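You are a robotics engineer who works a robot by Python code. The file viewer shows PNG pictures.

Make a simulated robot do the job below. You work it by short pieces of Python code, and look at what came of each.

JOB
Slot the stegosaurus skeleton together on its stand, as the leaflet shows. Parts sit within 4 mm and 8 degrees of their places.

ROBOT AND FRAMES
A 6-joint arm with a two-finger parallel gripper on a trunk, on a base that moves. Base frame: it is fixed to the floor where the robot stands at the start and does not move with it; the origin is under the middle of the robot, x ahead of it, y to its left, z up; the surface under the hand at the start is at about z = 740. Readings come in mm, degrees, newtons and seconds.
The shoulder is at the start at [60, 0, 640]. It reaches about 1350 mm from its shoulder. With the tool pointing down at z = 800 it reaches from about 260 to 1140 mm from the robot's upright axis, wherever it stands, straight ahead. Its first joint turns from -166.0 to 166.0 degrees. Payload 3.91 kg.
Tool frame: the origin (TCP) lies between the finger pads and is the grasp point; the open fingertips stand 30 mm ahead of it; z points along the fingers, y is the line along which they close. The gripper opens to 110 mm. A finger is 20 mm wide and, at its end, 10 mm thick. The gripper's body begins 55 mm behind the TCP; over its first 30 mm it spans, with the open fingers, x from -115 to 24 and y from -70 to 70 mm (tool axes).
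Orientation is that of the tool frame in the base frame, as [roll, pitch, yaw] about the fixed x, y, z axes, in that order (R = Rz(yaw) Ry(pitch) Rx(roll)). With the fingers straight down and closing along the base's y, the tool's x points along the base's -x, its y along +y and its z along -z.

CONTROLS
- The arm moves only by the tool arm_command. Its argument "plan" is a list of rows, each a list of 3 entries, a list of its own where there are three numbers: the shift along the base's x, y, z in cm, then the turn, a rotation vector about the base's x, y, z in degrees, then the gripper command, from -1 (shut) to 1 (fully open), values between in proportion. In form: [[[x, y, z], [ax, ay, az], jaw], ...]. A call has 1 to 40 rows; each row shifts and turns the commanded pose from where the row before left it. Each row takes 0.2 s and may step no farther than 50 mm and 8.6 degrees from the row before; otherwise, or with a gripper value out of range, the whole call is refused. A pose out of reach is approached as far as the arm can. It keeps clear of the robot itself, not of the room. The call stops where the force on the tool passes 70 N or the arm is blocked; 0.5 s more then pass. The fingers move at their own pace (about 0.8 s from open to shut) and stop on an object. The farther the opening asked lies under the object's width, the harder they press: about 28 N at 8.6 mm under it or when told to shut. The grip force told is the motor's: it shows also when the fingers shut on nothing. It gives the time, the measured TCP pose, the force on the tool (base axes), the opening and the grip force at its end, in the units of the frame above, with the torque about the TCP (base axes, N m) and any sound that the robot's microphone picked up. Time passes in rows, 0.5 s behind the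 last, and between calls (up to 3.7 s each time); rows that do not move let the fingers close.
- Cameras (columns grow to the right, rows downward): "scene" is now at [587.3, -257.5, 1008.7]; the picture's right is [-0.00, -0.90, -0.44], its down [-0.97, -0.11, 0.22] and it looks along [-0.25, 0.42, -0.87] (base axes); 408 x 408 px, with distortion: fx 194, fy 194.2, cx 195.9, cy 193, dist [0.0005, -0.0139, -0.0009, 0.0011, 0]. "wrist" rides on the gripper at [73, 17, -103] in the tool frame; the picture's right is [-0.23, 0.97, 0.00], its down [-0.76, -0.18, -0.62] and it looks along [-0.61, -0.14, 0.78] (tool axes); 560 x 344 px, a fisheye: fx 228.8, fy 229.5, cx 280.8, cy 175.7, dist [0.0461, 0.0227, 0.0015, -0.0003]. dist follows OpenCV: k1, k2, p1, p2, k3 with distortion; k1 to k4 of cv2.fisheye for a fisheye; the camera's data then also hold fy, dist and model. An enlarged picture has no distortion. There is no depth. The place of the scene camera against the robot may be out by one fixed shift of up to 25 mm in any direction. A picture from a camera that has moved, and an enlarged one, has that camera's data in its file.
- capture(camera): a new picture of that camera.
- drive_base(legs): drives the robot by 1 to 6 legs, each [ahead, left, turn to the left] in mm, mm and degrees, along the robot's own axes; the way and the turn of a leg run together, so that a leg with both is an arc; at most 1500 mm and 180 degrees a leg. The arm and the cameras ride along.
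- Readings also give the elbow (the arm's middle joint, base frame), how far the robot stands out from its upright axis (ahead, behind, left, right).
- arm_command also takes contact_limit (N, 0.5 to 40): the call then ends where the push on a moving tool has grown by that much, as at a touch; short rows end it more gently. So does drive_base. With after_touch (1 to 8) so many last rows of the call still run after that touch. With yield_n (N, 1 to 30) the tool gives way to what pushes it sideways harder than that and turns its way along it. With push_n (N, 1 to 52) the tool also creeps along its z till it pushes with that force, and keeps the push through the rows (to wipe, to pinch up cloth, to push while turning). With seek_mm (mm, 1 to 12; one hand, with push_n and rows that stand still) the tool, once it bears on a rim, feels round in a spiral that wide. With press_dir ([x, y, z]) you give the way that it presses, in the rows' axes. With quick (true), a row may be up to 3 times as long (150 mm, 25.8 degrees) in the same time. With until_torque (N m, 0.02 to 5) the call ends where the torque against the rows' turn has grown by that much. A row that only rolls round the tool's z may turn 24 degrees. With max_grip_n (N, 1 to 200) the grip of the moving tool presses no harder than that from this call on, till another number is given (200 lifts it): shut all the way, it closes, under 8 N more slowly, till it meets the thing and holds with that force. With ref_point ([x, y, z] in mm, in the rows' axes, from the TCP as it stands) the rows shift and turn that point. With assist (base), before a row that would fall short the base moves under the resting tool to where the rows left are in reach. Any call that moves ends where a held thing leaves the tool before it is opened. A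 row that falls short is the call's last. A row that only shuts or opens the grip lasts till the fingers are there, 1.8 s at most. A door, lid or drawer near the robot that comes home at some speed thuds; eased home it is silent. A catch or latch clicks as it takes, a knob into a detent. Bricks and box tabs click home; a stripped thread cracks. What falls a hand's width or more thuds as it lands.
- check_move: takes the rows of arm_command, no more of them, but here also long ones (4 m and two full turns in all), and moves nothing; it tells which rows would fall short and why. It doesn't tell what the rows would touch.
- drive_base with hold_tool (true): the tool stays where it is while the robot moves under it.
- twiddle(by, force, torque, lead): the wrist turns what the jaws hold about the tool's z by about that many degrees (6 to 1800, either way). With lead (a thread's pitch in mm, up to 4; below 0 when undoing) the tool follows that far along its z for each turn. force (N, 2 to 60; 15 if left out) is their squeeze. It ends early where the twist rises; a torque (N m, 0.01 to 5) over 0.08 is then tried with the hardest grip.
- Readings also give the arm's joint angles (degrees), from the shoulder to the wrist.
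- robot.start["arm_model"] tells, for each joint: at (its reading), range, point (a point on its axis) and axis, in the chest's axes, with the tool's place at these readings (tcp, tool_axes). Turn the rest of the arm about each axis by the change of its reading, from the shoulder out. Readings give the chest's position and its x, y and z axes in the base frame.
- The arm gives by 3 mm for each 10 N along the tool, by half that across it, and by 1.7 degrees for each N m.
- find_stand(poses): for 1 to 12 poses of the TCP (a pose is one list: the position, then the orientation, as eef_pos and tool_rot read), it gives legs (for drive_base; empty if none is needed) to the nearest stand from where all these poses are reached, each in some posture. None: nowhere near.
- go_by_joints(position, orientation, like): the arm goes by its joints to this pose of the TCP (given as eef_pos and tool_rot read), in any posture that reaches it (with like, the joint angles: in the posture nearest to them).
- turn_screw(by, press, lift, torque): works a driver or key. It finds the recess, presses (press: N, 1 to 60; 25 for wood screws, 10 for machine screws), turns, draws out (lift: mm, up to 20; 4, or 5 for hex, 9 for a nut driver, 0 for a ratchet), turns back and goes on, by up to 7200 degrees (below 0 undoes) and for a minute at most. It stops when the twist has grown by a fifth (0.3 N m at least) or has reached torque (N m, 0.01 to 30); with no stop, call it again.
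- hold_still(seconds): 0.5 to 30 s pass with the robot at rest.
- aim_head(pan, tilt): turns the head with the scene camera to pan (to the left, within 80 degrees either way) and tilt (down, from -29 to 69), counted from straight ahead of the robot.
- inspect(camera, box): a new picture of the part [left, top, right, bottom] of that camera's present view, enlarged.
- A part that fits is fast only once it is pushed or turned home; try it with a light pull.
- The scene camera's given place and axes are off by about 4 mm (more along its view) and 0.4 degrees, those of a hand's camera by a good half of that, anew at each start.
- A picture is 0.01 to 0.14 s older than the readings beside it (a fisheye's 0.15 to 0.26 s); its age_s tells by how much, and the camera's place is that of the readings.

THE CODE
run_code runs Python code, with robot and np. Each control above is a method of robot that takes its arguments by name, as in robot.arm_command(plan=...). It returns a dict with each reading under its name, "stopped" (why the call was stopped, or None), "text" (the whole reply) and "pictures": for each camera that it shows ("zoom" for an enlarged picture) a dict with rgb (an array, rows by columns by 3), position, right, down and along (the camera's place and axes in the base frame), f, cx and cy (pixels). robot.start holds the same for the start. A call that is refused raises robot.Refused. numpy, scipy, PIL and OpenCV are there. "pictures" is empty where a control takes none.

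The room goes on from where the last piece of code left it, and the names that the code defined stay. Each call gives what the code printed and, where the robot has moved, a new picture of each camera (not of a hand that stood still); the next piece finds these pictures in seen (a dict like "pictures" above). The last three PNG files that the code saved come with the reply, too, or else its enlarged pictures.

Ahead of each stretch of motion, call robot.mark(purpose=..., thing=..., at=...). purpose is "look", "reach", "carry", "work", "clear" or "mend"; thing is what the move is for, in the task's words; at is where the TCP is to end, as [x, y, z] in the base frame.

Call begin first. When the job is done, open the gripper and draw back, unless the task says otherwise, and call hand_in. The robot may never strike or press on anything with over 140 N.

Request:
begin()

```text
The code runs in /workdir/runs/start0.
clock: 0.0
eef_pos: [506.9, -308.0, 984.7]
tool_rot: [-179.9, 0.0, -180.0]
wrist_force: [0.1, -0.5, -0.2]
moment: [0.01, 0.01, -0.01]
width: 110.4
grip_force: 0.1
joint angles: [34.8, -5.1, 0.0, 104.3, 0.0, 80.7, -34.7]
elbow: [56.5, 5.2, 1232.7]
robot x, y, heading: [-1.8, -3.5, 0.1]
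stands out: [626.0, 305.0, 305.0, 379.0]
chest position: [60.6, -0.8, 638.9]
chest axes: [[1.0, 0.0, -0.0023], [0.0, 1.0, 0.0009], [0.0023, -0.0009, 1.0]]
head pan, tilt: [25.9, 14.4]
at 0 s; pictures: scene, wrist
```

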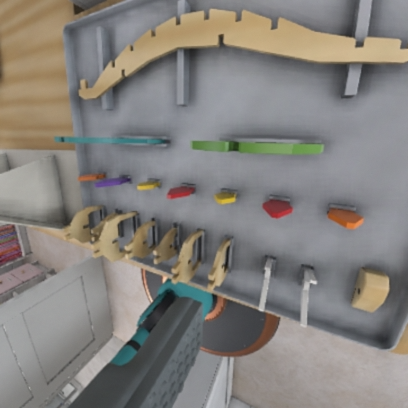

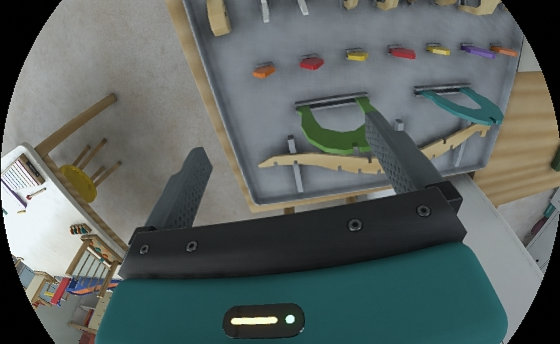

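```python
import json
for k,v in robot.start.items():
    if k=='pictures':
        for c,p in v.items():
            print(c,{kk:(vv if kk!='rgb' else vv.shape) for kk,vv in p.items()})
    else: print(k,v)
r=robot.inspect(camera='scene',box=[0,0,408,408])
print(r['text'])
```

```text
stopped None
text clock: 0.0
eef_pos: [506.9, -308.0, 984.7]
tool_rot: [-179.9, 0.0, -180.0]
wrist_force: [0.1, -0.5, -0.2]
moment: [0.01, 0.01, -0.01]
width: 110.4
grip_force: 0.1
joint angles: [34.8, -5.1, 0.0, 104.3, 0.0, 80.7, -34.7]
elbow: [56.5, 5.2, 1232.7]
robot x, y, heading: [-1.8, -3.5, 0.1]
stands out: [626.0, 305.0, 305.0, 379.0]
chest position: [60.6, -0.8, 638.9]
chest axes: [[1.0, 0.0, -0.0023], [0.0, 1.0, 0.0009], [0.0023, -0.0009, 1.0]]
head pan, tilt: [25.9, 14.4]
clock 0.0
eef_pos [506.9, -308.0, 984.7]
tool_rot [-179.9, 0.0, -180.0]
wrist_force [0.1, -0.5, -0.2]
moment [0.01, 0.01, -0.01]
width 110.4
grip_force 0.1
joint angles [34.8, -5.1, 0.0, 104.3, 0.0, 80.7, -34.7]
elbow [56.5, 5.2, 1232.7]
robot x, y, heading [-1.8, -3.5, 0.1]
stands out [626.0, 305.0, 305.0, 379.0]
chest position [60.6, -0.8, 638.9]
chest axes [[1.0, 0.0, -0.0023], [0.0, 1.0, 0.0009], [0.0023, -0.0009, 1.0]]
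head pan, tilt [25.9, 14.4]
scene {'position': array([ 587.3, -257.5, 1008.7]), 'right': array([-7.000e-04, -8.993e-01, -4.373e-01]), 'down': array([-0.9685, -0.1083,  0.2243]), 'along': array([-0.2491,  0.4237, -0.8709]), 'f': 194.0, 'cx': 195.9, 'cy': 193.0, 'fy': 194.2, 'dist': array([ 0.0005, -0.0139, -0.0009,  0.0011,  0.    ]), 'model': 'radial', 'age_s': 0.124, 'rgb': (408, 408, 3)}
wrist {'position': array([ 434.6, -293.9, 1090.2]), 'right': array([2.283e-01, 9.736e-01, 2.000e-04]), 'down': array([ 0.7618, -0.1787,  0.6227]), 'along': array([ 0.6063, -0.142 , -0.7825]), 'f': 228.8, 'cx': 280.8, 'cy': 175.7, 'fy': 229.5, 'dist': array([ 0.0461,  0.0227,  0.0015, -0.0003]), 'model': 'fisheye', 'age_s': 0.227, 'rgb': (344, 560, 3)}
arm_model {'at': [34.76, -5.11, 0.0, 104.32, 0.04, 80.7, -34.73], 'range': [[-164.0, 164.0], [-84.0, 118.0], [0.0, 0.0], [2.0, 147.0], [-164.0, 164.0], [-115.0, 115.0], [-172.0, 172.0]], 'point': [[-1.1, 0.5, -149.3], [-1.5, 0.6, 0.7], [-14.9, 9.8, 177.8], [-8.3, 5.0, 595.2], [139.7, -97.8, 613.3], [441.6, -307.2, 554.6], [441.9, -307.3, 484.6]], 'axis': [[0.0023, -0.0009, -1.0], [0.5701, 0.8216, 0.0005], [0.0, 0.0, 0.0], [0.5701, 0.8216, 0.0005], [0.8114, -0.5629, -0.1577], [0.5702, 0.8215, 0.0012], [0.0039, -0.0012, -1.0]], 'slides': [False, False, False, False, False, False, False], 'tcp': [442.4, -307.5, 349.6], 'tool_axes': [[-1.0, 0.0005, -0.0039], [0.0005, 1.0, -0.0012], [0.0039, -0.0012, -1.0]]}
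0.85 times; it has an f, cx and cy of its own
at 0 s; pictures: 002_zoom.png
```

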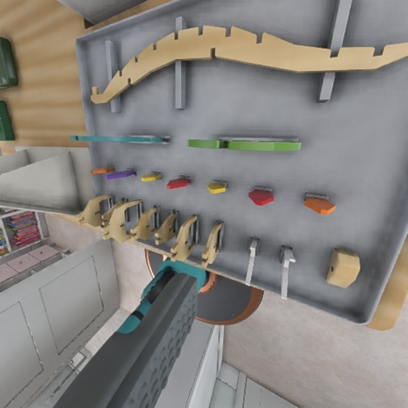

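```python
from PIL import Image
import cv2
def zoom(cam,box,name=None):
    r=robot.inspect(camera=cam,box=box)
    p=r['pictures']['zoom']
    print(box,p['rgb'].shape,p['f'],p['cx'],p['cy'])
    return p
z1=zoom('scene',[40,0,240,200])
z2=zoom('scene',[208,0,408,200])
z3=zoom('scene',[40,150,240,350])
```

```text
[40, 0, 240, 200] (408, 408, 3) 379.9 320.3 394.0
[208, 0, 408, 200] (408, 408, 3) 359.2 -22.3 392.8
[40, 150, 240, 350] (408, 408, 3) 385.7 319.8 86.0
at 0 s; pictures: 003_zoom.png, 004_zoom.png, 005_zoom.png
```

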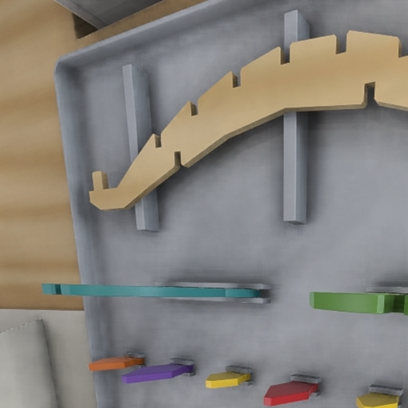

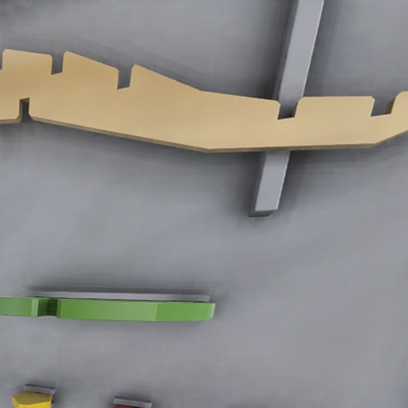

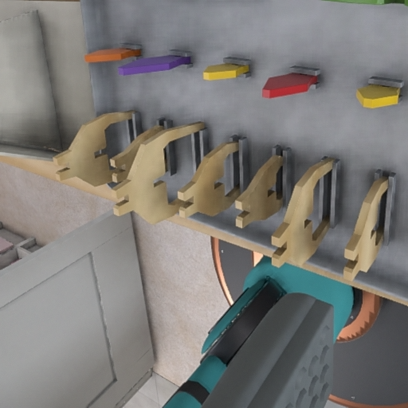

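```python
z4=zoom('scene',[208,170,408,370])
z5=zoom('wrist',[180,0,560,230])
z6=zoom('wrist',[0,80,250,344])
```

```text
[208, 170, 408, 370] (408, 408, 3) 364.8 -22.8 45.3
[180, 0, 560, 230] (560, 560, 3) 130.6 279.8 279.8
[0, 80, 250, 344] (560, 560, 3) 130.6 279.8 279.8
at 0 s; pictures: 006_zoom.png, 007_zoom.png, 008_zoom.png
```

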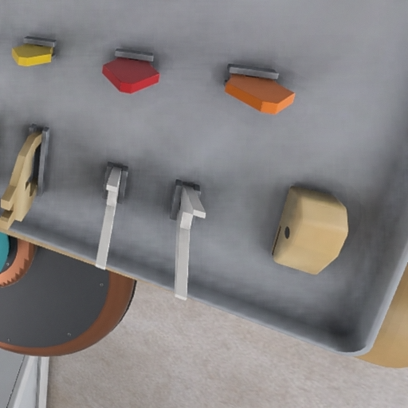

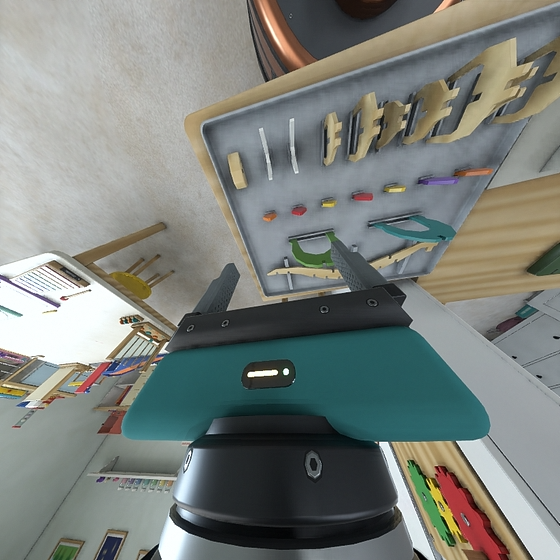

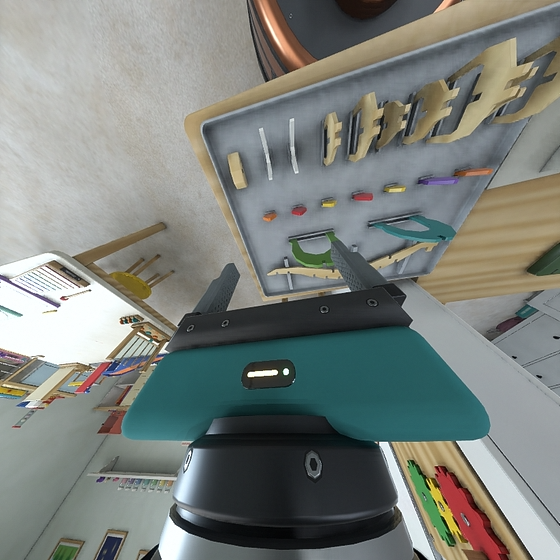

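```python
robot.mark(purpose='look',thing='stand and leaflet',at=[506.9,-308.0,984.7])
r=robot.aim_head(pan=10,tilt=40)
print(r['text'])
for c,p in r['pictures'].items():
    print(c,{kk:(vv if kk!='rgb' else vv.shape) for kk,vv in p.items()})
```

```text
clock: 1.2
eef_pos: [506.9, -308.0, 984.4]
tool_rot: [180.0, -0.1, -180.0]
wrist_force: [-0.3, -0.9, 0.3]
moment: [0.0, -0.02, -0.04]
width: 110.4
grip_force: 0.0
joint angles: [34.8, -5.1, 0.0, 104.3, 0.0, 80.7, -34.7]
elbow: [56.5, 5.2, 1232.7]
robot x, y, heading: [-1.8, -3.5, 0.1]
stands out: [618.0, 305.0, 305.0, 379.0]
chest position: [60.6, -0.8, 638.9]
chest axes: [[1.0, 0.0, -0.0023], [0.0, 1.0, 0.0009], [0.0023, -0.0009, 1.0]]
head pan, tilt: [16.4, 29.7]
cut short: leg 1
at 1 s; pictures: scene, wrist
```

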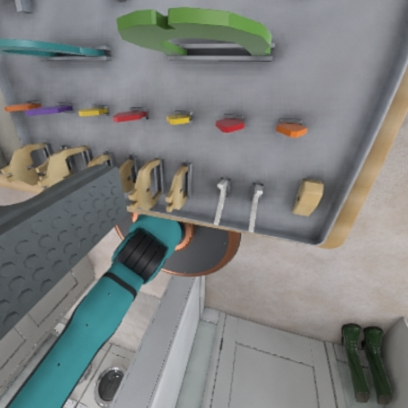

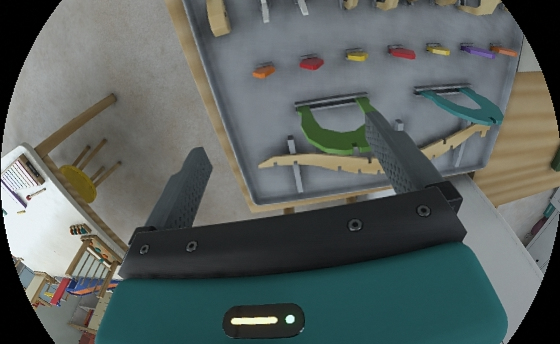

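```python
print(r['stopped'], r.keys())
for c,p in seen.items():
    print(c,{kk:(vv if kk!='rgb' else vv.shape) for kk,vv in p.items()})
```

```text
None dict_keys(['stopped', 'text', 'clock', 'eef_pos', 'tool_rot', 'wrist_force', 'moment', 'width', 'grip_force', 'joint angles', 'elbow', 'robot x, y, heading', 'stands out', 'chest position', 'chest axes', 'head pan, tilt', 'cut short', 'pictures'])
scene {'position': array([ 556.2, -277.3, 1006.5]), 'right': array([-9.000e-04, -9.591e-01, -2.832e-01]), 'down': array([-0.8681, -0.1398,  0.4763]), 'along': array([-0.4964,  0.2463, -0.8324]), 'f': 194.0, 'cx': 195.9, 'cy': 193.0, 'fy': 194.2, 'dist': array([ 0.0005, -0.0139, -0.0009,  0.0011,  0.    ]), 'model': 'radial', 'age_s': 0.106, 'rgb': (408, 408, 3)}
wrist {'position': array([ 434.7, -293.9, 1089.9]), 'right': array([2.282e-01, 9.736e-01, 8.000e-04]), 'down': array([ 0.7624, -0.1793,  0.6217]), 'along': array([ 0.6055, -0.1413, -0.7832]), 'f': 228.8, 'cx': 280.8, 'cy': 175.7, 'fy': 229.5, 'dist': array([ 0.0461,  0.0227,  0.0015, -0.0003]), 'model': 'fisheye', 'age_s': 0.242, 'rgb': (344, 560, 3)}
at 1 s; pictures: none, as the robot has not moved
```

```python
import pickle, copy
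from scipy.spatial.transform import Rotation as Rot
LOG={}
LOG['s0']=robot.start['pictures']['scene']; LOG['w0']=robot.start['pictures']['wrist']
for i,z in enumerate([z1,z2,z3,z4,z5]): LOG['z0_%d'%(i+1)]=z
LOG['s1']=seen['scene']
# enlarged views from the present head aim before it turns
for i,b in enumerate([[0,0,200,200],[160,0,360,200],[150,100,350,300],[0,80,200,280]]):
    LOG['z1_%d'%(i+1)]=robot.inspect(camera='scene',box=b)['pictures']['zoom']
robot.mark(purpose='look',thing='stand and leaflet',at=[506.9,-308.0,984.7])
r=robot.aim_head(pan=55,tilt=0)
print(r['text'])
```

```text
clock: 2.6
eef_pos: [506.9, -308.0, 984.4]
tool_rot: [180.0, -0.1, -180.0]
wrist_force: [-1.2, -0.1, 1.1]
moment: [0.01, 0.0, 0.03]
width: 110.4
grip_force: 0.0
joint angles: [34.8, -5.1, 0.0, 104.3, 0.0, 80.7, -34.7]
elbow: [56.5, 5.2, 1232.7]
robot x, y, heading: [-1.8, -3.5, 0.1]
stands out: [634.0, 305.0, 305.0, 379.0]
chest position: [60.6, -0.8, 638.9]
chest axes: [[1.0, 0.0, -0.0023], [0.0, 1.0, 0.0009], [0.0023, -0.0009, 1.0]]
head pan, tilt: [54.9, 0.0]
at 3 s; pictures: scene, wrist, 012_zoom.png, 013_zoom.png, 014_zoom.png
```

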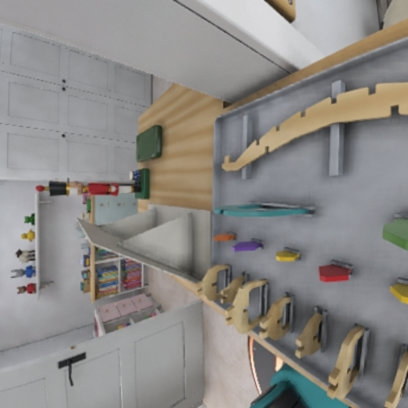

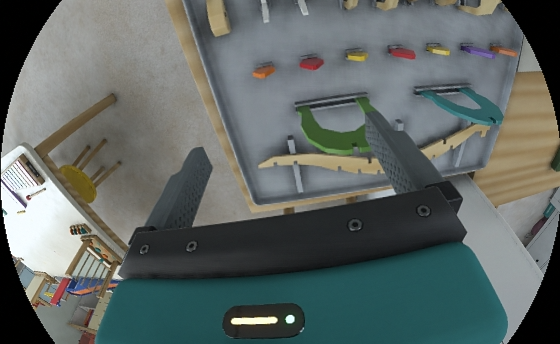

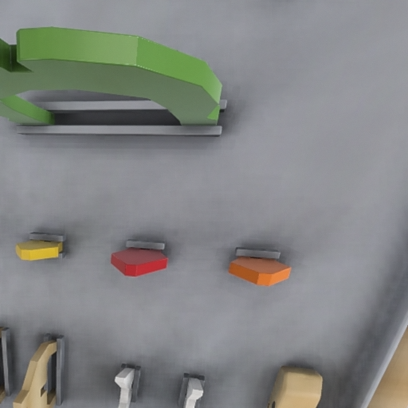

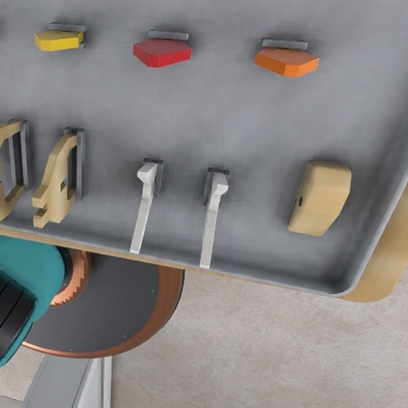

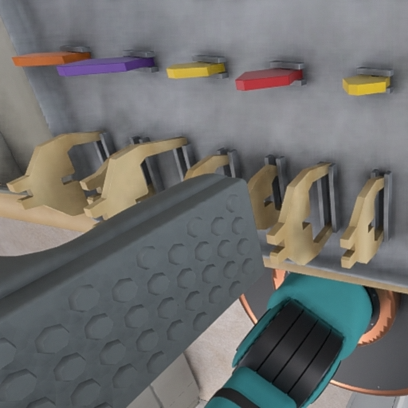

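```python
LOG['s2']=seen['scene']
print({kk:(vv if kk!='rgb' else vv.shape) for kk,vv in seen['scene'].items()})
LOG['z2_1']=zoom('scene',[60,160,240,340])
LOG['z2_2']=zoom('scene',[20,70,230,280])
LOG['z2_3']=zoom('scene',[190,190,408,408])
```

```text
{'position': array([ 617.2, -214.3, 1048.4]), 'right': array([-0.0016, -0.5743, -0.8187]), 'down': array([-1.0e+00,  8.0e-04,  1.4e-03]), 'along': array([-1.000e-04,  8.187e-01, -5.743e-01]), 'f': 194.0, 'cx': 195.9, 'cy': 193.0, 'fy': 194.2, 'dist': array([ 0.0005, -0.0139, -0.0009,  0.0011,  0.    ]), 'model': 'radial', 'age_s': 0.124, 'rgb': (408, 408, 3)}
[60, 160, 240, 340] (408, 408, 3) 432.4 309.3 73.5
[20, 70, 230, 280] (408, 408, 3) 369.0 343.0 239.0
[190, 190, 408, 408] (408, 408, 3) 302.9 11.1 4.7
at 3 s; pictures: 017_zoom.png, 018_zoom.png, 019_zoom.png
```

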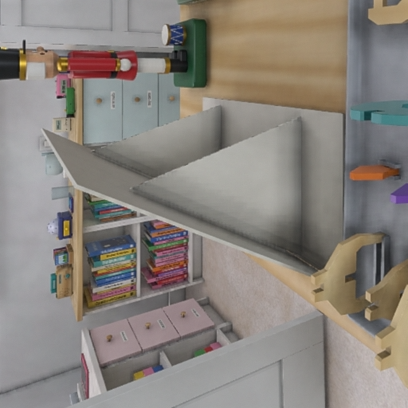

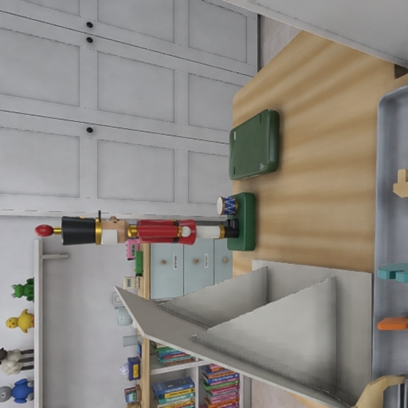

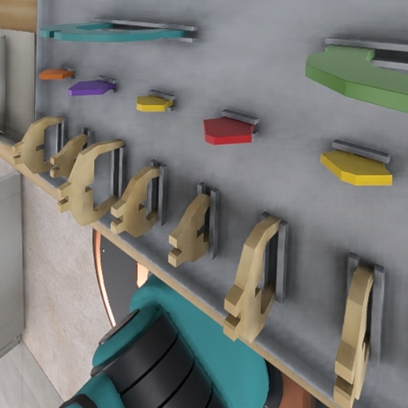

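```python
a=zoom('wrist',[0,130,150,330])
b=zoom('wrist',[420,150,560,344])
c=zoom('scene',[150,0,408,200])
```

```text
[0, 130, 150, 330] (560, 560, 3) 130.6 279.8 279.8
[420, 150, 560, 344] (560, 560, 3) 240.1 45.0 45.0
[150, 0, 408, 200] (408, 408, 3) 283.5 68.4 352.9
at 3 s; pictures: 020_zoom.png, 021_zoom.png, 022_zoom.png
```

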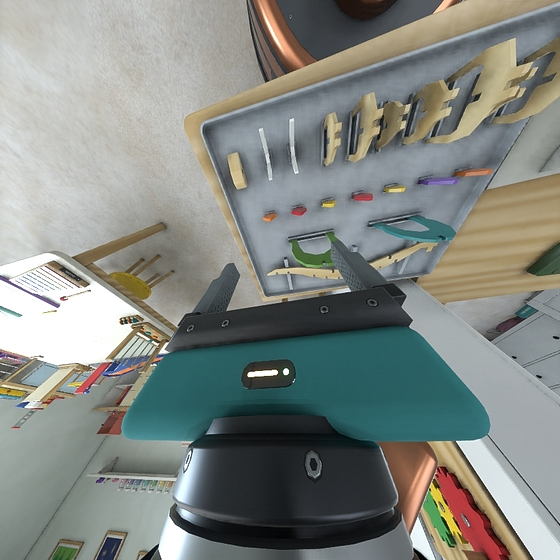

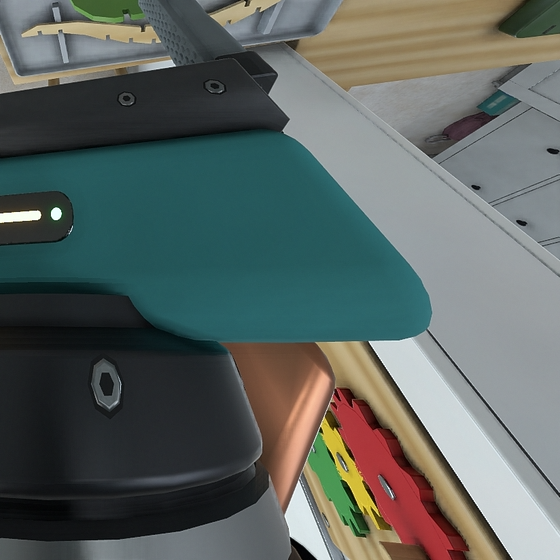

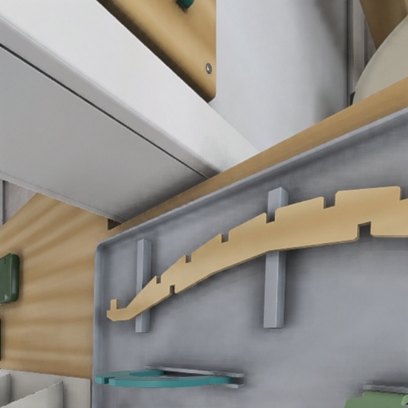

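```python
def Kd(p):
    f=p['f']; fy=p.get('fy',f)
    return np.array([[f,0,p['cx']],[0,fy,p['cy']],[0,0,1.]])
def Rm(p):
    R=np.array([p['right'],p['down'],p['along']],float)
    U,S,Vt=np.linalg.svd(R); return U@Vt
def proj(p,P):
    P=np.asarray(P,float); sh=P.shape[:-1]
    Q=(P.reshape(-1,3)-p['position'])@Rm(p).T
    K=Kd(p); m=p.get('model')
    if m=='fisheye':
        r=np.hypot(Q[:,0],Q[:,1]); th=np.arctan2(r,Q[:,2]); k=p['dist']
        td=th*(1+k[0]*th**2+k[1]*th**4+k[2]*th**6+k[3]*th**8)
        s=td/np.maximum(r,1e-9); x=Q[:,0]*s; y=Q[:,1]*s
    else:
        z=np.where(Q[:,2]>1e-6,Q[:,2],np.nan)
        x=Q[:,0]/z; y=Q[:,1]/z
        if m=='radial':
            k1,k2,p1,p2,k3=p['dist']; r2=x*x+y*y
            x=np.where(r2>3.5,np.nan,x)
            g=1+k1*r2+k2*r2**2+k3*r2**3
            x,y=x*g+2*p1*x*y+p2*(r2+2*x*x), y*g+p1*(r2+2*y*y)+2*p2*x*y
    return np.stack([K[0,0]*x+K[0,2],K[1,1]*y+K[1,2]],-1).reshape(sh+(2,))
def ray(p,uv):
    K=Kd(p); m=p.get('model'); pt=np.array([[uv]],float)
    if m=='fisheye':
        x=(uv[0]-K[0,2])/K[0,0]; y=(uv[1]-K[1,2])/K[1,1]; td=np.hypot(x,y); th=td; k=p['dist']
        for _ in range(30): th=td/(1+k[0]*th**2+k[1]*th**4+k[2]*th**6+k[3]*th**8)
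        d=np.array([np.sin(th)*x/max(td,1e-9),np.sin(th)*y/max(td,1e-9),np.cos(th)])
    elif m=='radial':
        x,y=cv2.undistortPoints(pt,K,np.array(p['dist']))[0,0]; d=np.array([x,y,1])
    else: d=np.array([(uv[0]-K[0,2])/K[0,0],(uv[1]-K[1,2])/K[1,1],1])
    d=Rm(p).T@d; return d/np.linalg.norm(d)
def hit(p,uv,val,ax=2):
    d=ray(p,uv); t=(val-p['position'][ax])/d[ax]; return p['position']+t*d
def tri(obs):
    A=np.zeros((3,3)); b=np.zeros(3)
    for p,uv in obs:
        d=ray(p,uv); M=np.eye(3)-np.outer(d,d); A+=M; b+=M@p['position']
    X=np.linalg.solve(A,b)
    return X,[np.round(proj(p,X)-uv,1) for p,uv in obs]
def plane_img(p,o,u,v,w,h,s):
    # image whose pixel (i,j) is the point o+u*i/s+v*j/s
    I,J=np.meshgrid(np.arange(int(w*s)),np.arange(int(h*s)))
    P=np.array(o,float)+I[...,None]*np.array(u,float)/s+J[...,None]*np.array(v,float)/s
    uv=np.nan_to_num(proj(p,P),nan=-10).astype(np.float32)
    return cv2.remap(p['rgb'],uv[...,0],uv[...,1],cv2.INTER_CUBIC)
def top(p,z,x0,x1,y0,y1,s=2,grid=50):
    im=plane_img(p,[x1,y1,z],[0,-1,0],[-1,0,0],y1-y0,x1-x0,s).copy()
    if grid:
        ov=im.copy()
        for x in range(int(np.ceil(x0/grid))*grid,int(x1)+1,grid):
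            j=int(round((x1-x)*s)); cv2.line(ov,(0,j),(im.shape[1],j),(255,255,0),1); cv2.putText(im,str(x),(2,j-2),0,0.4,(255,0,0),1);cv2.putText(ov,str(x),(2,j-2),0,0.4,(255,0,0),1)
        for y in range(int(np.ceil(y0/grid))*grid,int(y1)+1,grid):
            i=int(round((y1-y)*s)); cv2.line(ov,(i,0),(i,im.shape[0]),(255,255,0),1); cv2.putText(im,str(y),(i+2,12),0,0.4,(255,0,0),1);cv2.putText(ov,str(y),(i+2,12),0,0.4,(255,0,0),1)
        im=cv2.addWeighted(im,0.65,ov,0.35,0)
    return im
def save(im,n): Image.fromarray(im).save(n)
np.set_printoptions(precision=2,suppress=True)
save(top(LOG['s0'],742,250,850,-500,200,1.4),'a.png')
save(top(LOG['s2'],742,250,900,-300,700,1.0),'b.png')
save(top(z5,742,250,850,-500,200,1.4),'c.png')
```

```text
at 3 s; pictures: a.png, b.png, c.png
```

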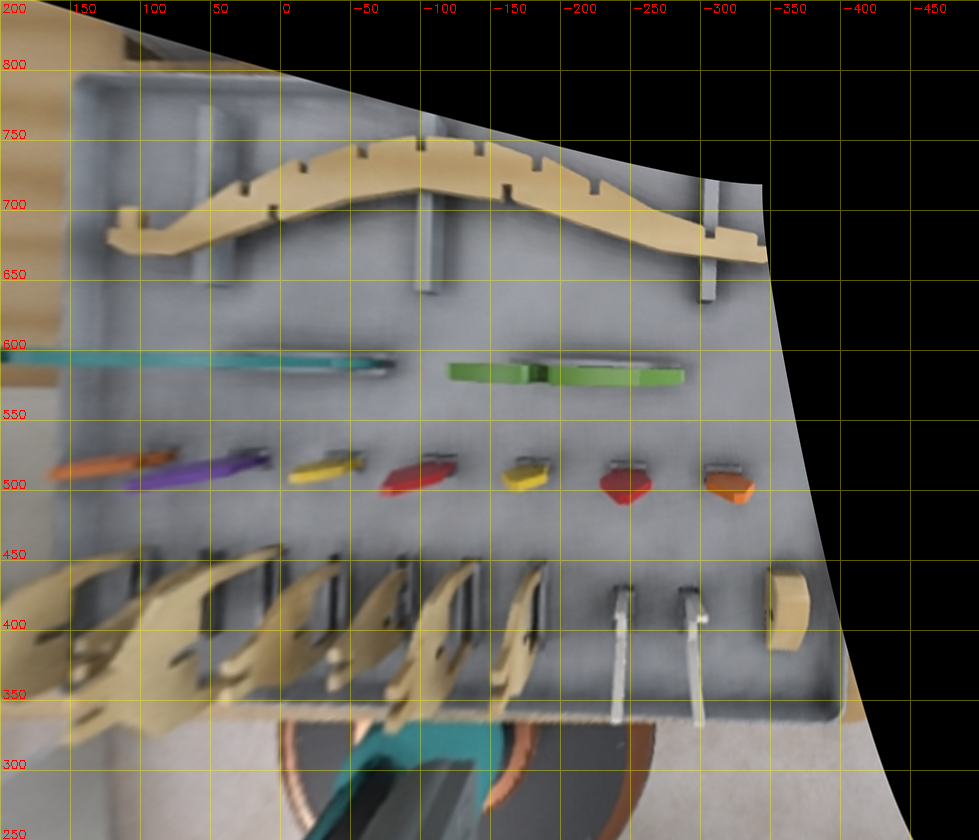

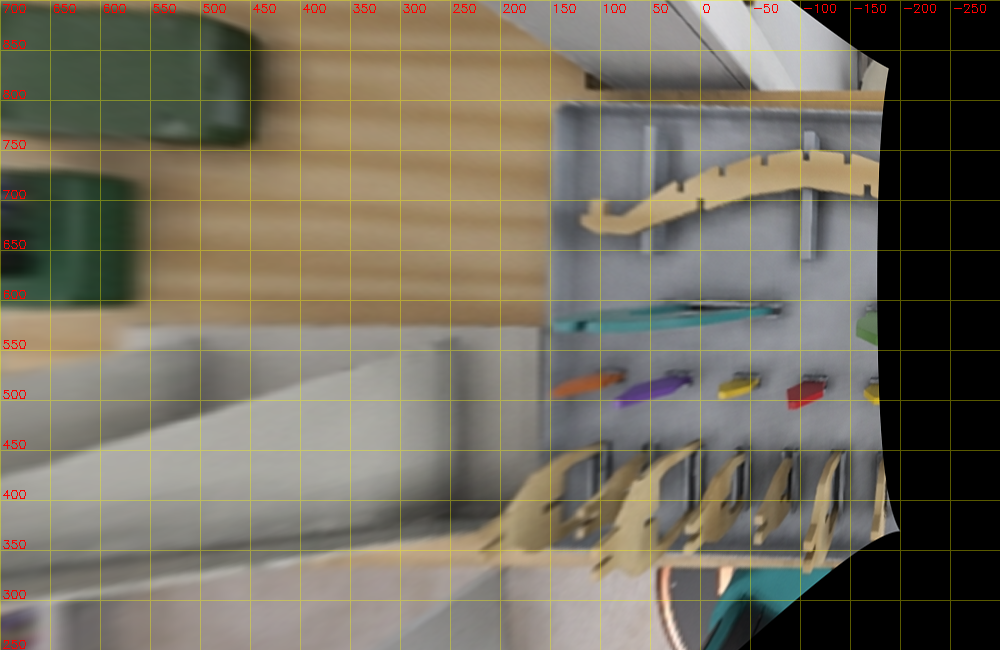

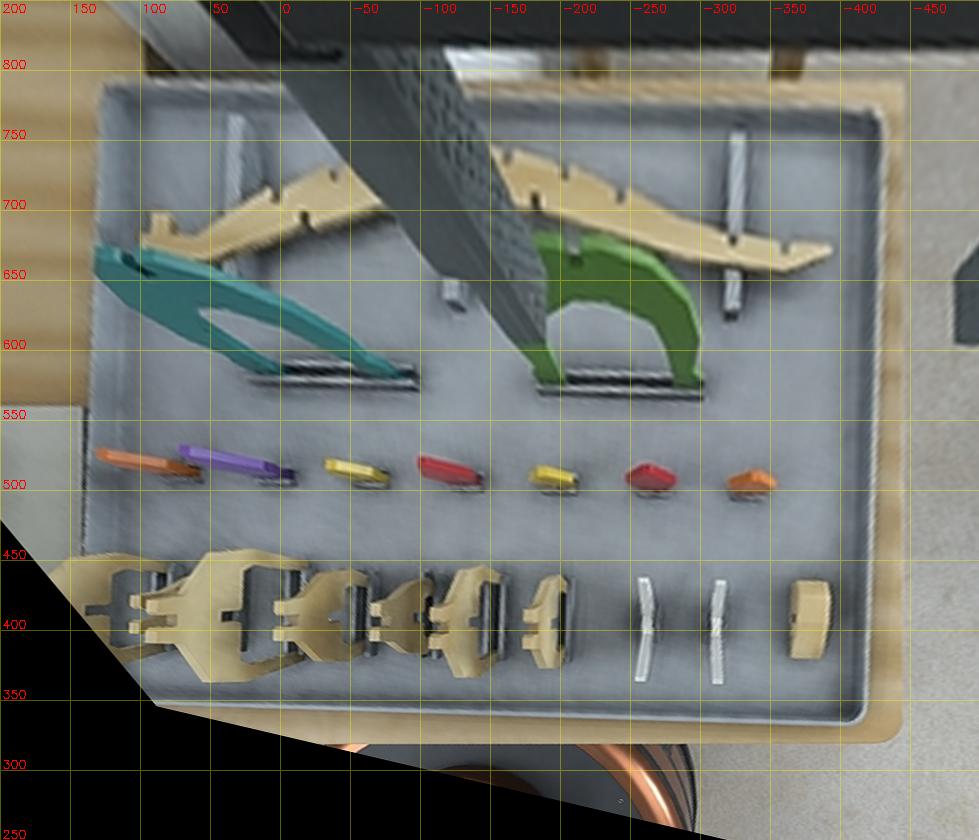

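```python
p=LOG['z2_1']
for uv in [(343,113),(203,98),(325,275)]: print(uv,hit(p,uv,742))
for y in [160,170]:
    print(y,hit(p,(76,186),y,1),hit(p,(325,275),y,1))
for y in [560,570,580]:
    print(y,hit(p,(41,129),y,1))
print(hit(p,(300,118),742),hit(p,(220,107),742), hit(p,(128,189),255,1))
p=LOG['z2_2']
b=hit(p,(254,222),742); print(b, hit(p,(36,231),b[1]+60,1))
a=zoom('scene',[0,100,160,260])
b=zoom('wrist',[0,130,110,260])
```

```text
(343, 113) [573.21 157.43 742.  ]
(203, 98) [570.87 574.33 742.  ]
(325, 275) [380.46 191.04 742.  ]
160 [ 531.17  160.   1004.56] [398.59 160.   765.47]
170 [ 528.87  170.   1003.39] [392.75 170.   757.91]
560 [ 533.2   560.   1004.83]
570 [ 532.11  570.   1004.27]
580 [ 531.03  580.   1003.7 ]
[560.49 243.27 742.  ] [558.76 494.66 742.  ] [499.14 255.   946.25]
[654.87 563.84 742.  ] [ 632.    623.84 1117.45]
[0, 100, 160, 260] (408, 408, 3) 479.2 496.7 236.6
[0, 130, 110, 260] (560, 560, 3) 130.6 279.8 279.8
at 3 s; pictures: 023_zoom.png, 024_zoom.png
```

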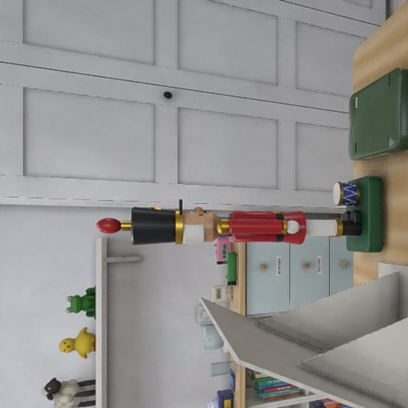

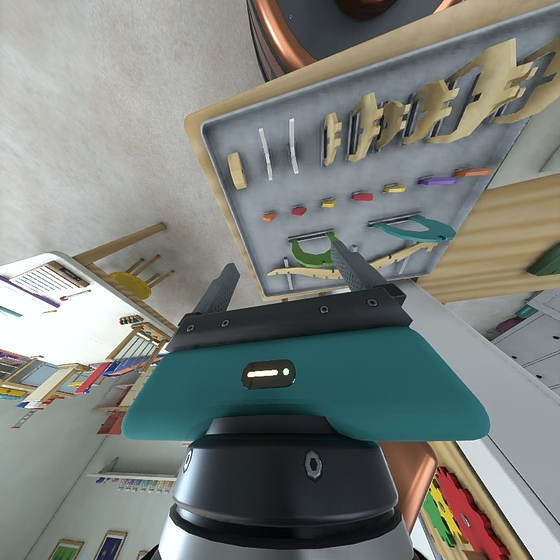

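```python
robot.mark(purpose='look',thing='stand',at=[506.9,-308.0,984.7])
r=robot.aim_head(pan=-55,tilt=-10)
print(r['text'])
```

```text
clock: 4.9
eef_pos: [506.9, -308.0, 984.4]
tool_rot: [180.0, -0.1, -180.0]
wrist_force: [0.6, 0.0, 0.1]
moment: [-0.01, 0.02, 0.01]
width: 110.4
grip_force: 0.0
joint angles: [34.8, -5.1, 0.0, 104.3, 0.0, 80.7, -34.7]
elbow: [56.5, 5.2, 1232.7]
robot x, y, heading: [-1.8, -3.5, 0.1]
stands out: [648.0, 305.0, 305.0, 399.0]
chest position: [60.6, -0.8, 638.9]
chest axes: [[1.0, 0.0, -0.0023], [0.0, 1.0, 0.0009], [0.0023, -0.0009, 1.0]]
head pan, tilt: [-55.0, -10.0]
at 5 s; pictures: scene, wrist
```

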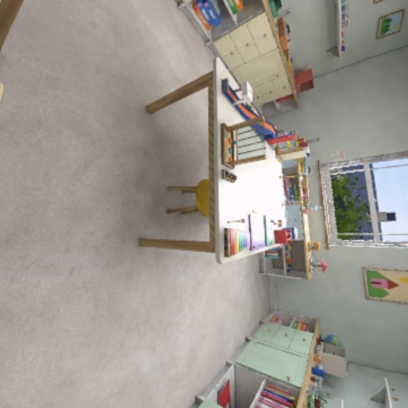

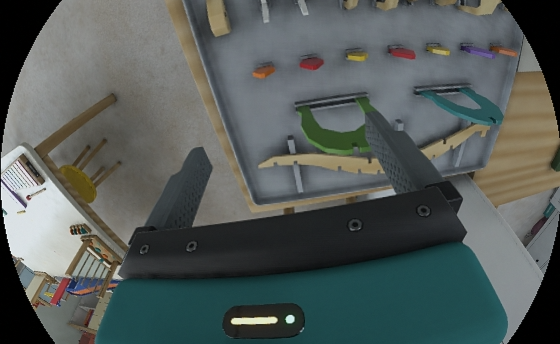

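```python
LOG['s3']=seen['scene']
a=zoom('scene',[190,130,320,270])
b=zoom('scene',[190,40,320,180])
```

```text
[190, 130, 320, 270] (408, 408, 3) 564.1 31.6 183.0
[190, 40, 320, 180] (408, 408, 3) 558.7 32.2 445.0
at 5 s; pictures: 027_zoom.png, 028_zoom.png
```

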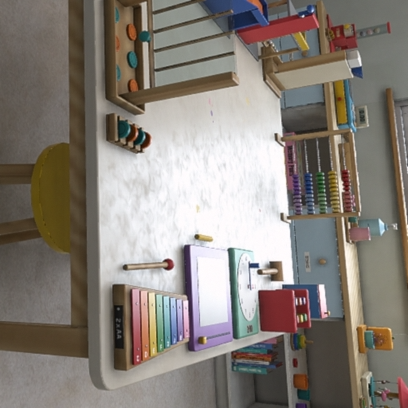

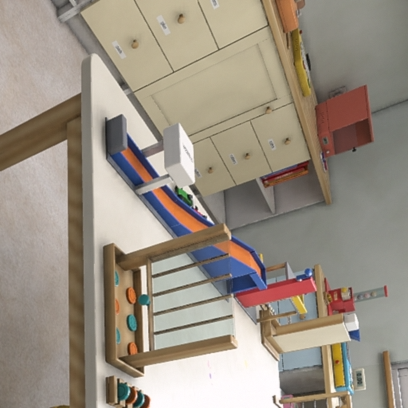

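```python
from scipy.spatial.transform import Slerp
from scipy.interpolate import PchipInterpolator, CubicSpline
ST={'r':r}
def upd(r):
    if 'eef_pos' in r: ST['r']=r
    return r
def cur():
    r=ST['r']; return np.array(r['eef_pos'],float), Rot.from_euler('xyz',r['tool_rot'],degrees=True)
R0=Rot.from_euler('xyz',[180,0,180],degrees=True)
def RR(yaw=0,pitch=0,roll=0):
    # tool down, leaned towards +x by pitch, about x by roll, then turned about z by yaw
    return Rot.from_euler('z',yaw,degrees=True)*Rot.from_euler('x',roll,degrees=True)*Rot.from_euler('y',-pitch,degrees=True)*R0
def brief(r):
    print({k:r.get(k) for k in ['stopped','clock','eef_pos','tool_rot','wrist_force','moment','width','grip_force','joint angles']})
    ex=[l for l in r['text'].split('\n') if not any(l.startswith(k) for k in ['clock','eef_pos','tool_rot','wrist_force','moment','width','grip_force','joint angles','elbow','robot x','stands out','chest','head pan','at '])]
    if ex: print('  >>',ex)
def path(wps,jaw0,v=40,w=7.5,start=None,ease=True,rnd=25):
    # wps: list of (pos,rot,jaw); corners are rounded, speed eases in and out
    p0,r0=start if start is not None else cur()
    P=[p0]+[np.array(x[0],float) for x in wps]; Rs=[r0]+[x[1] for x in wps]; J=[jaw0]+[x[2] for x in wps]
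    T=[0]
    for i in range(1,len(P)):
        T.append(T[-1]+max(np.linalg.norm(P[i]-P[i-1])/v,np.degrees((Rs[i]*Rs[i-1].inv()).magnitude())/w,0.05))
    T=np.array(T); P=np.array(P); tot=T[-1]
    sl=Slerp(T,Rot.concatenate(Rs))
    a=1.5 if ease else 0
    a=min(a,tot)
    n=max(1,int(np.ceil(tot+a-1e-6))); tt=np.arange(n+1)/n*(tot+a)
    def s_of(t):
        if a==0: return t
        D=tot+a
        if t<a: return t*t/(2*a)
        if t>D-a: return tot-(D-t)**2/(2*a)
        return t-a/2
    ss=np.clip([s_of(t) for t in tt],0,tot)
    def pos(s):
        q=np.array([np.interp(s,T,P[:,k]) for k in range(3)])
        for i in range(1,len(T)-1):
            h=min(rnd/v,(T[i]-T[i-1])/2,(T[i+1]-T[i])/2)
            if h>0 and abs(s-T[i])<h:
                A=P[i]+(P[i-1]-P[i])*h/(T[i]-T[i-1]); B=P[i]+(P[i+1]-P[i])*h/(T[i+1]-T[i]); u=(s-T[i]+h)/(2*h)
                q=(1-u)**2*A+2*u*(1-u)*P[i]+u*u*B
        return q
    rows=[]; pp=p0; rr=r0
    for s in ss[1:]:
        q=pos(s); R=sl(s)
        rows.append([list(map(float,(q-pp)/10)),list(map(float,(R*rr.inv()).as_rotvec(degrees=True))),float(np.interp(s,T,J))])
        pp=q; rr=R
    return rows
def run(rows,**kw):
    out=None
    for i in range(0,len(rows),40):
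        out=upd(robot.arm_command(plan=rows[i:i+40],**kw))
        if out['stopped']: break
    brief(out); return out
rows=path([([340,-40,1020],RR(0,12),1),([190,270,1000],RR(0,28),1)],1,rnd=120)
print(len(rows)); print(robot.check_move(plan=rows)['text'])
```

```text
19
every row is in reach
at 5 s; pictures: scene, wrist
```

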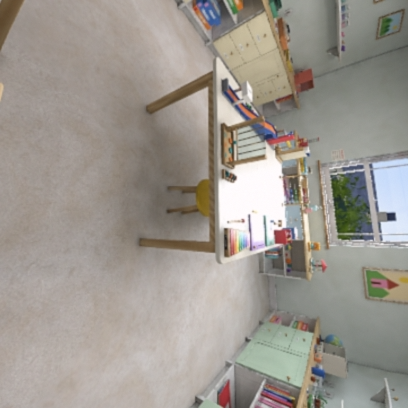

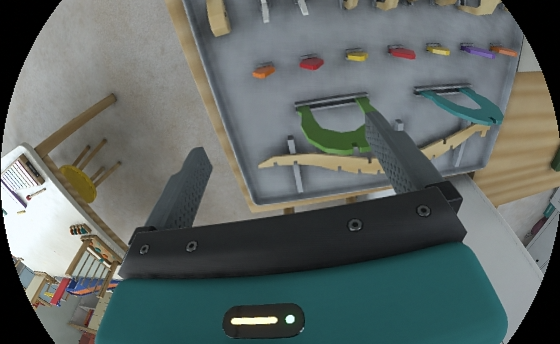

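```python
robot.mark(purpose='look',thing='leaflet',at=[190,270,1000])
r=upd(robot.aim_head(pan=15,tilt=-25))
brief(r); print(r['head pan, tilt'])
```

```text
{'stopped': None, 'clock': 6.7, 'eef_pos': [506.9, -308.0, 984.4], 'tool_rot': [180.0, -0.1, -180.0], 'wrist_force': [-0.5, -0.8, -0.3], 'moment': [-0.01, -0.02, 0.01], 'width': 110.4, 'grip_force': 0.0, 'joint angles': [34.8, -5.1, 0.0, 104.3, 0.0, 80.7, -34.7]}
[15.0, -25.1]
at 7 s; pictures: scene, wrist
```

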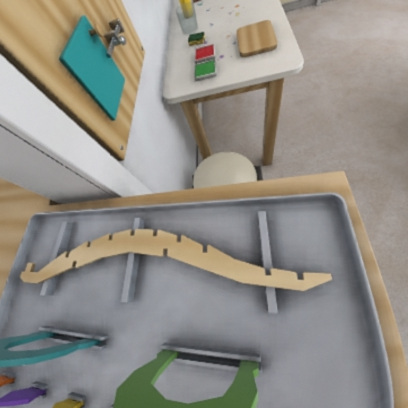

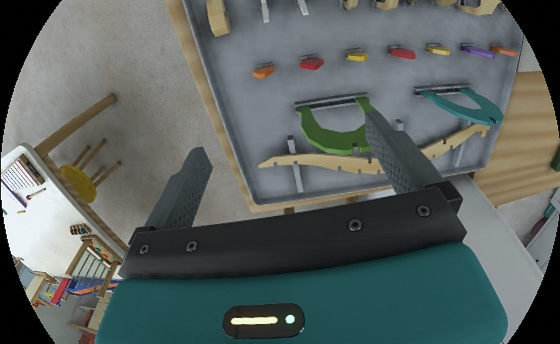

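```python
LOG['s4']=seen['scene']
def grab(tag,cam,boxes):
    for i,b in enumerate(boxes):
        LOG['%s_%d'%(tag,i)]=robot.inspect(camera=cam,box=b)['pictures']['zoom']
grab('z4','scene',[[10,200,130,320],[110,190,230,310],[220,200,340,320],[90,300,290,408],[0,290,120,408],[150,0,330,180]])
save(LOG['z4_5']['rgb'],'a.png')
r=run(rows)
```

```text
{'stopped': None, 'clock': 12.4, 'eef_pos': [190.7, 268.6, 1002.1], 'tool_rot': [179.7, 27.8, 179.9], 'wrist_force': [-0.3, 0.8, -0.5], 'moment': [0.03, -0.03, 0.01], 'width': 110.4, 'grip_force': 0.0, 'joint angles': [-82.8, -32.3, 0.0, 125.2, -27.8, 83.8, 85.1]}
  >> ["joints allow a turn about the tool's z of: [80.0, -250.0]"]
at 12 s; pictures: scene, wrist, a.png
```

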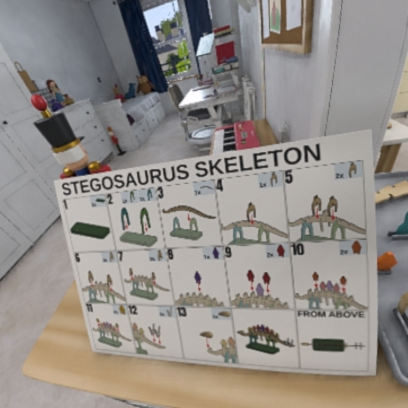

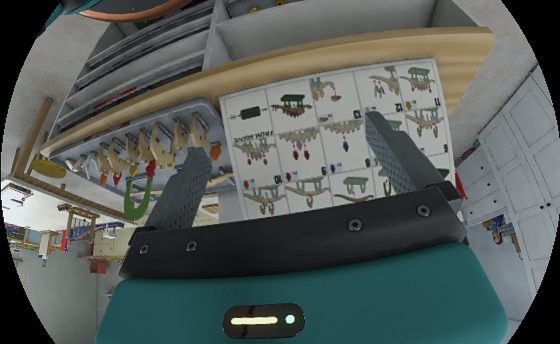

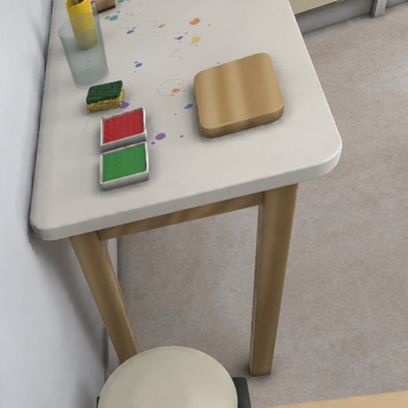

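```python
LOG['s5']=seen['scene']; LOG['w5']=seen['wrist']
p=seen['scene']
# board pose from its corners
cs=[(54,180),(371,130),(378,376),(92,351)]
def board_pt(u,v):
    H=cv2.getPerspectiveTransform(np.float32([[0,0],[1,0],[1,1],[0,1]]),np.float32(cs))
    q=H@np.array([u,v,1]); return q[:2]/q[2]
def panel(u0,u1,v0,v1,out=(800,800)):
    q=np.array([board_pt(u,v) for u,v in [(u0,v0),(u1,v0),(u1,v1),(u0,v1)]])
    c=(q.min(0)+q.max(0))/2; h=(q.max(0)-q.min(0)).max()/2+1
    z=robot.inspect(camera='scene',box=[int(c[0]-h),int(c[1]-h),int(c[0]+h)+1,int(c[1]+h)+1])['pictures']['zoom']
    d=np.array([proj(z,p['position']+300*ray(p,uv)) for uv in q])
    H=cv2.getPerspectiveTransform(np.float32(d),np.float32([[0,0],[out[0],0],[out[0],out[1]],[0,out[1]]]))
    return cv2.warpPerspective(z['rgb'],H,out,flags=cv2.INTER_CUBIC)
PAN={}
us=np.linspace(0.022,0.978,6); vs=np.linspace(0.115,0.955,4)
for j in range(3):
    for i in range(5):
        PAN[j*5+i+1]=panel(us[i]-0.008,us[i+1]+0.008,vs[j]-0.012,vs[j+1]+0.012,(600,640))
save(np.hstack([PAN[1],PAN[2],PAN[3]]),'a.png')
save(np.hstack([PAN[4],PAN[5],PAN[6]]),'b.png')
save(np.hstack([PAN[7],PAN[8],PAN[9]]),'c.png')
```

```text
at 12 s; pictures: a.png, b.png, c.png
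```

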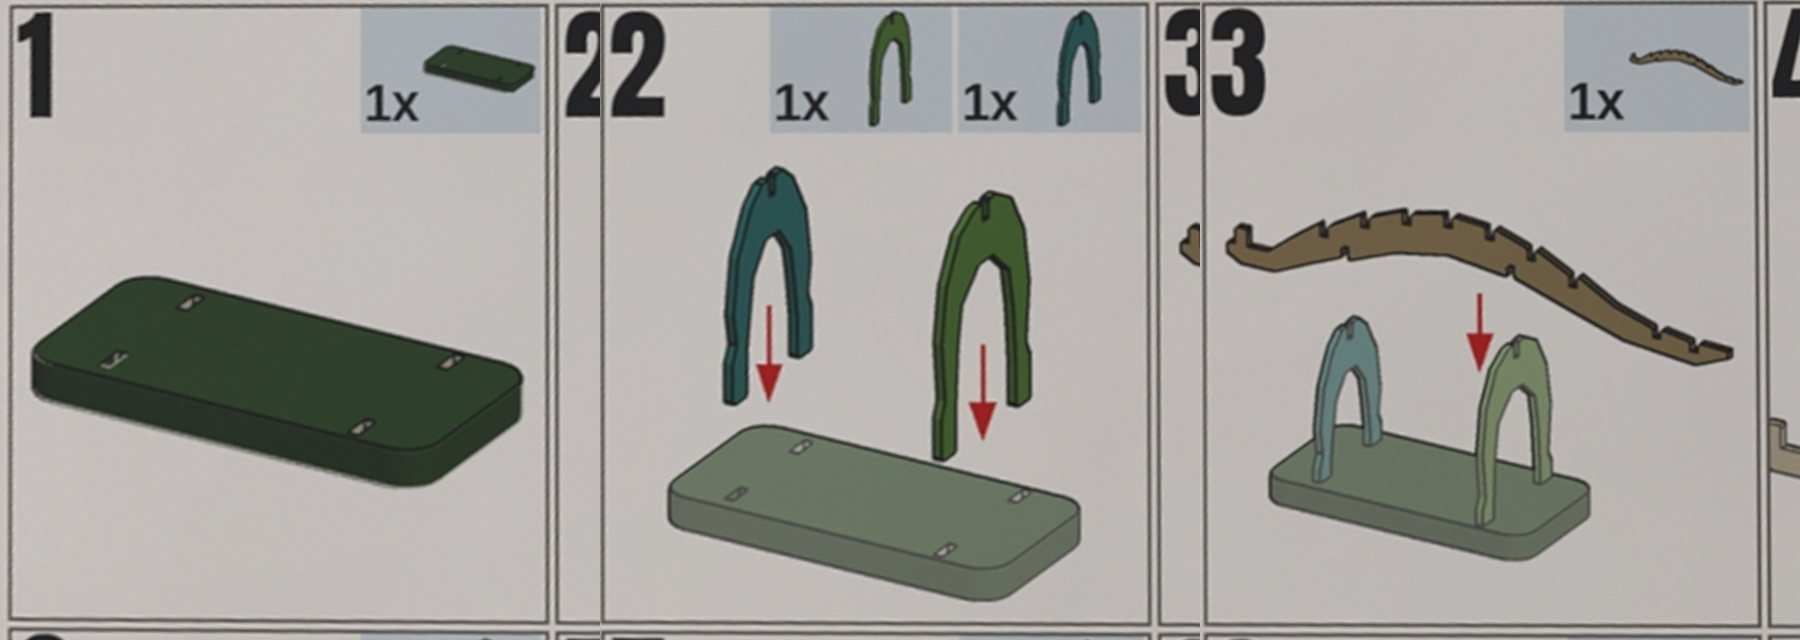

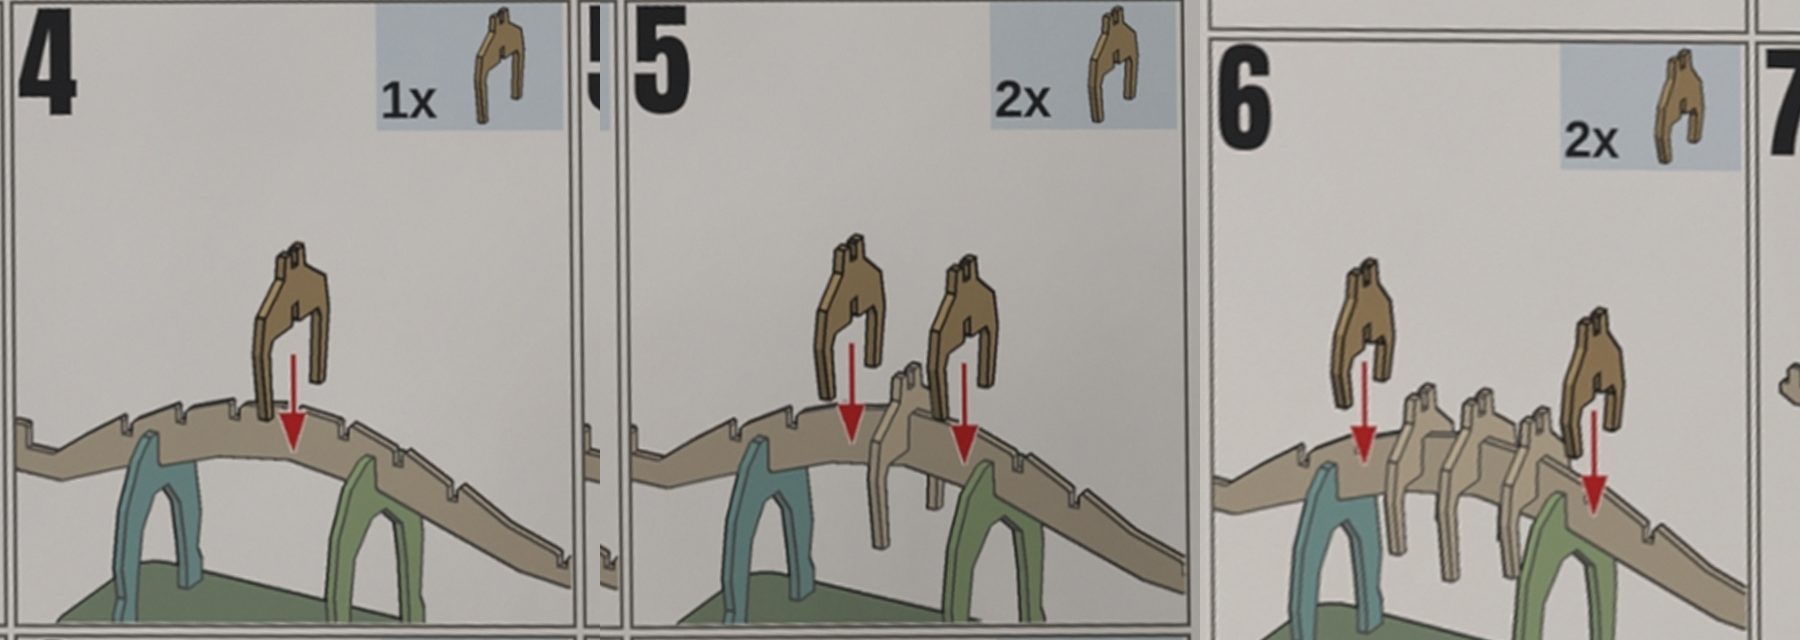

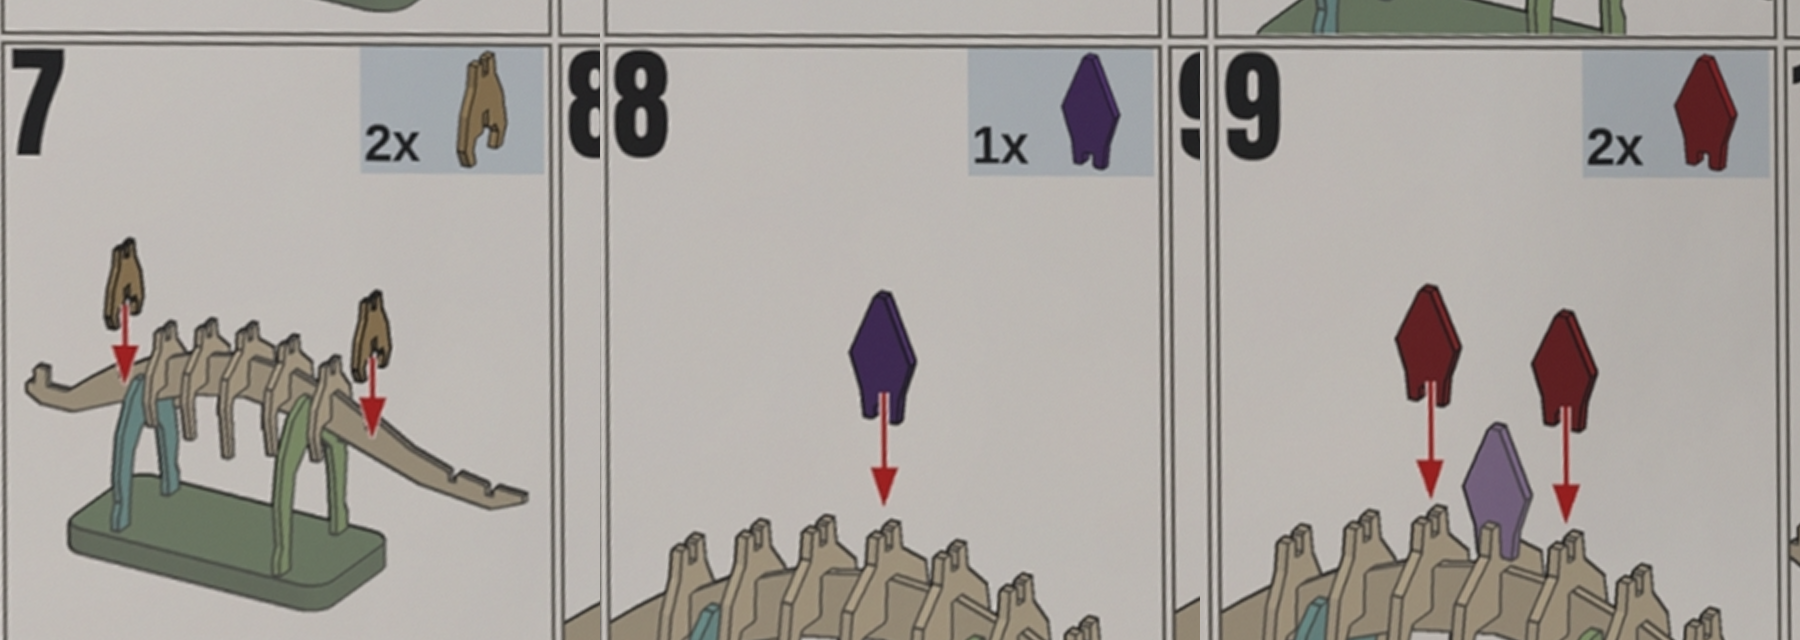

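```python
save(np.hstack([PAN[10],PAN[11],PAN[12]]),'a.png')
save(np.hstack([PAN[13],PAN[14],PAN[15]]),'b.png')
```

```text
at 12 s; pictures: a.png, b.png
```

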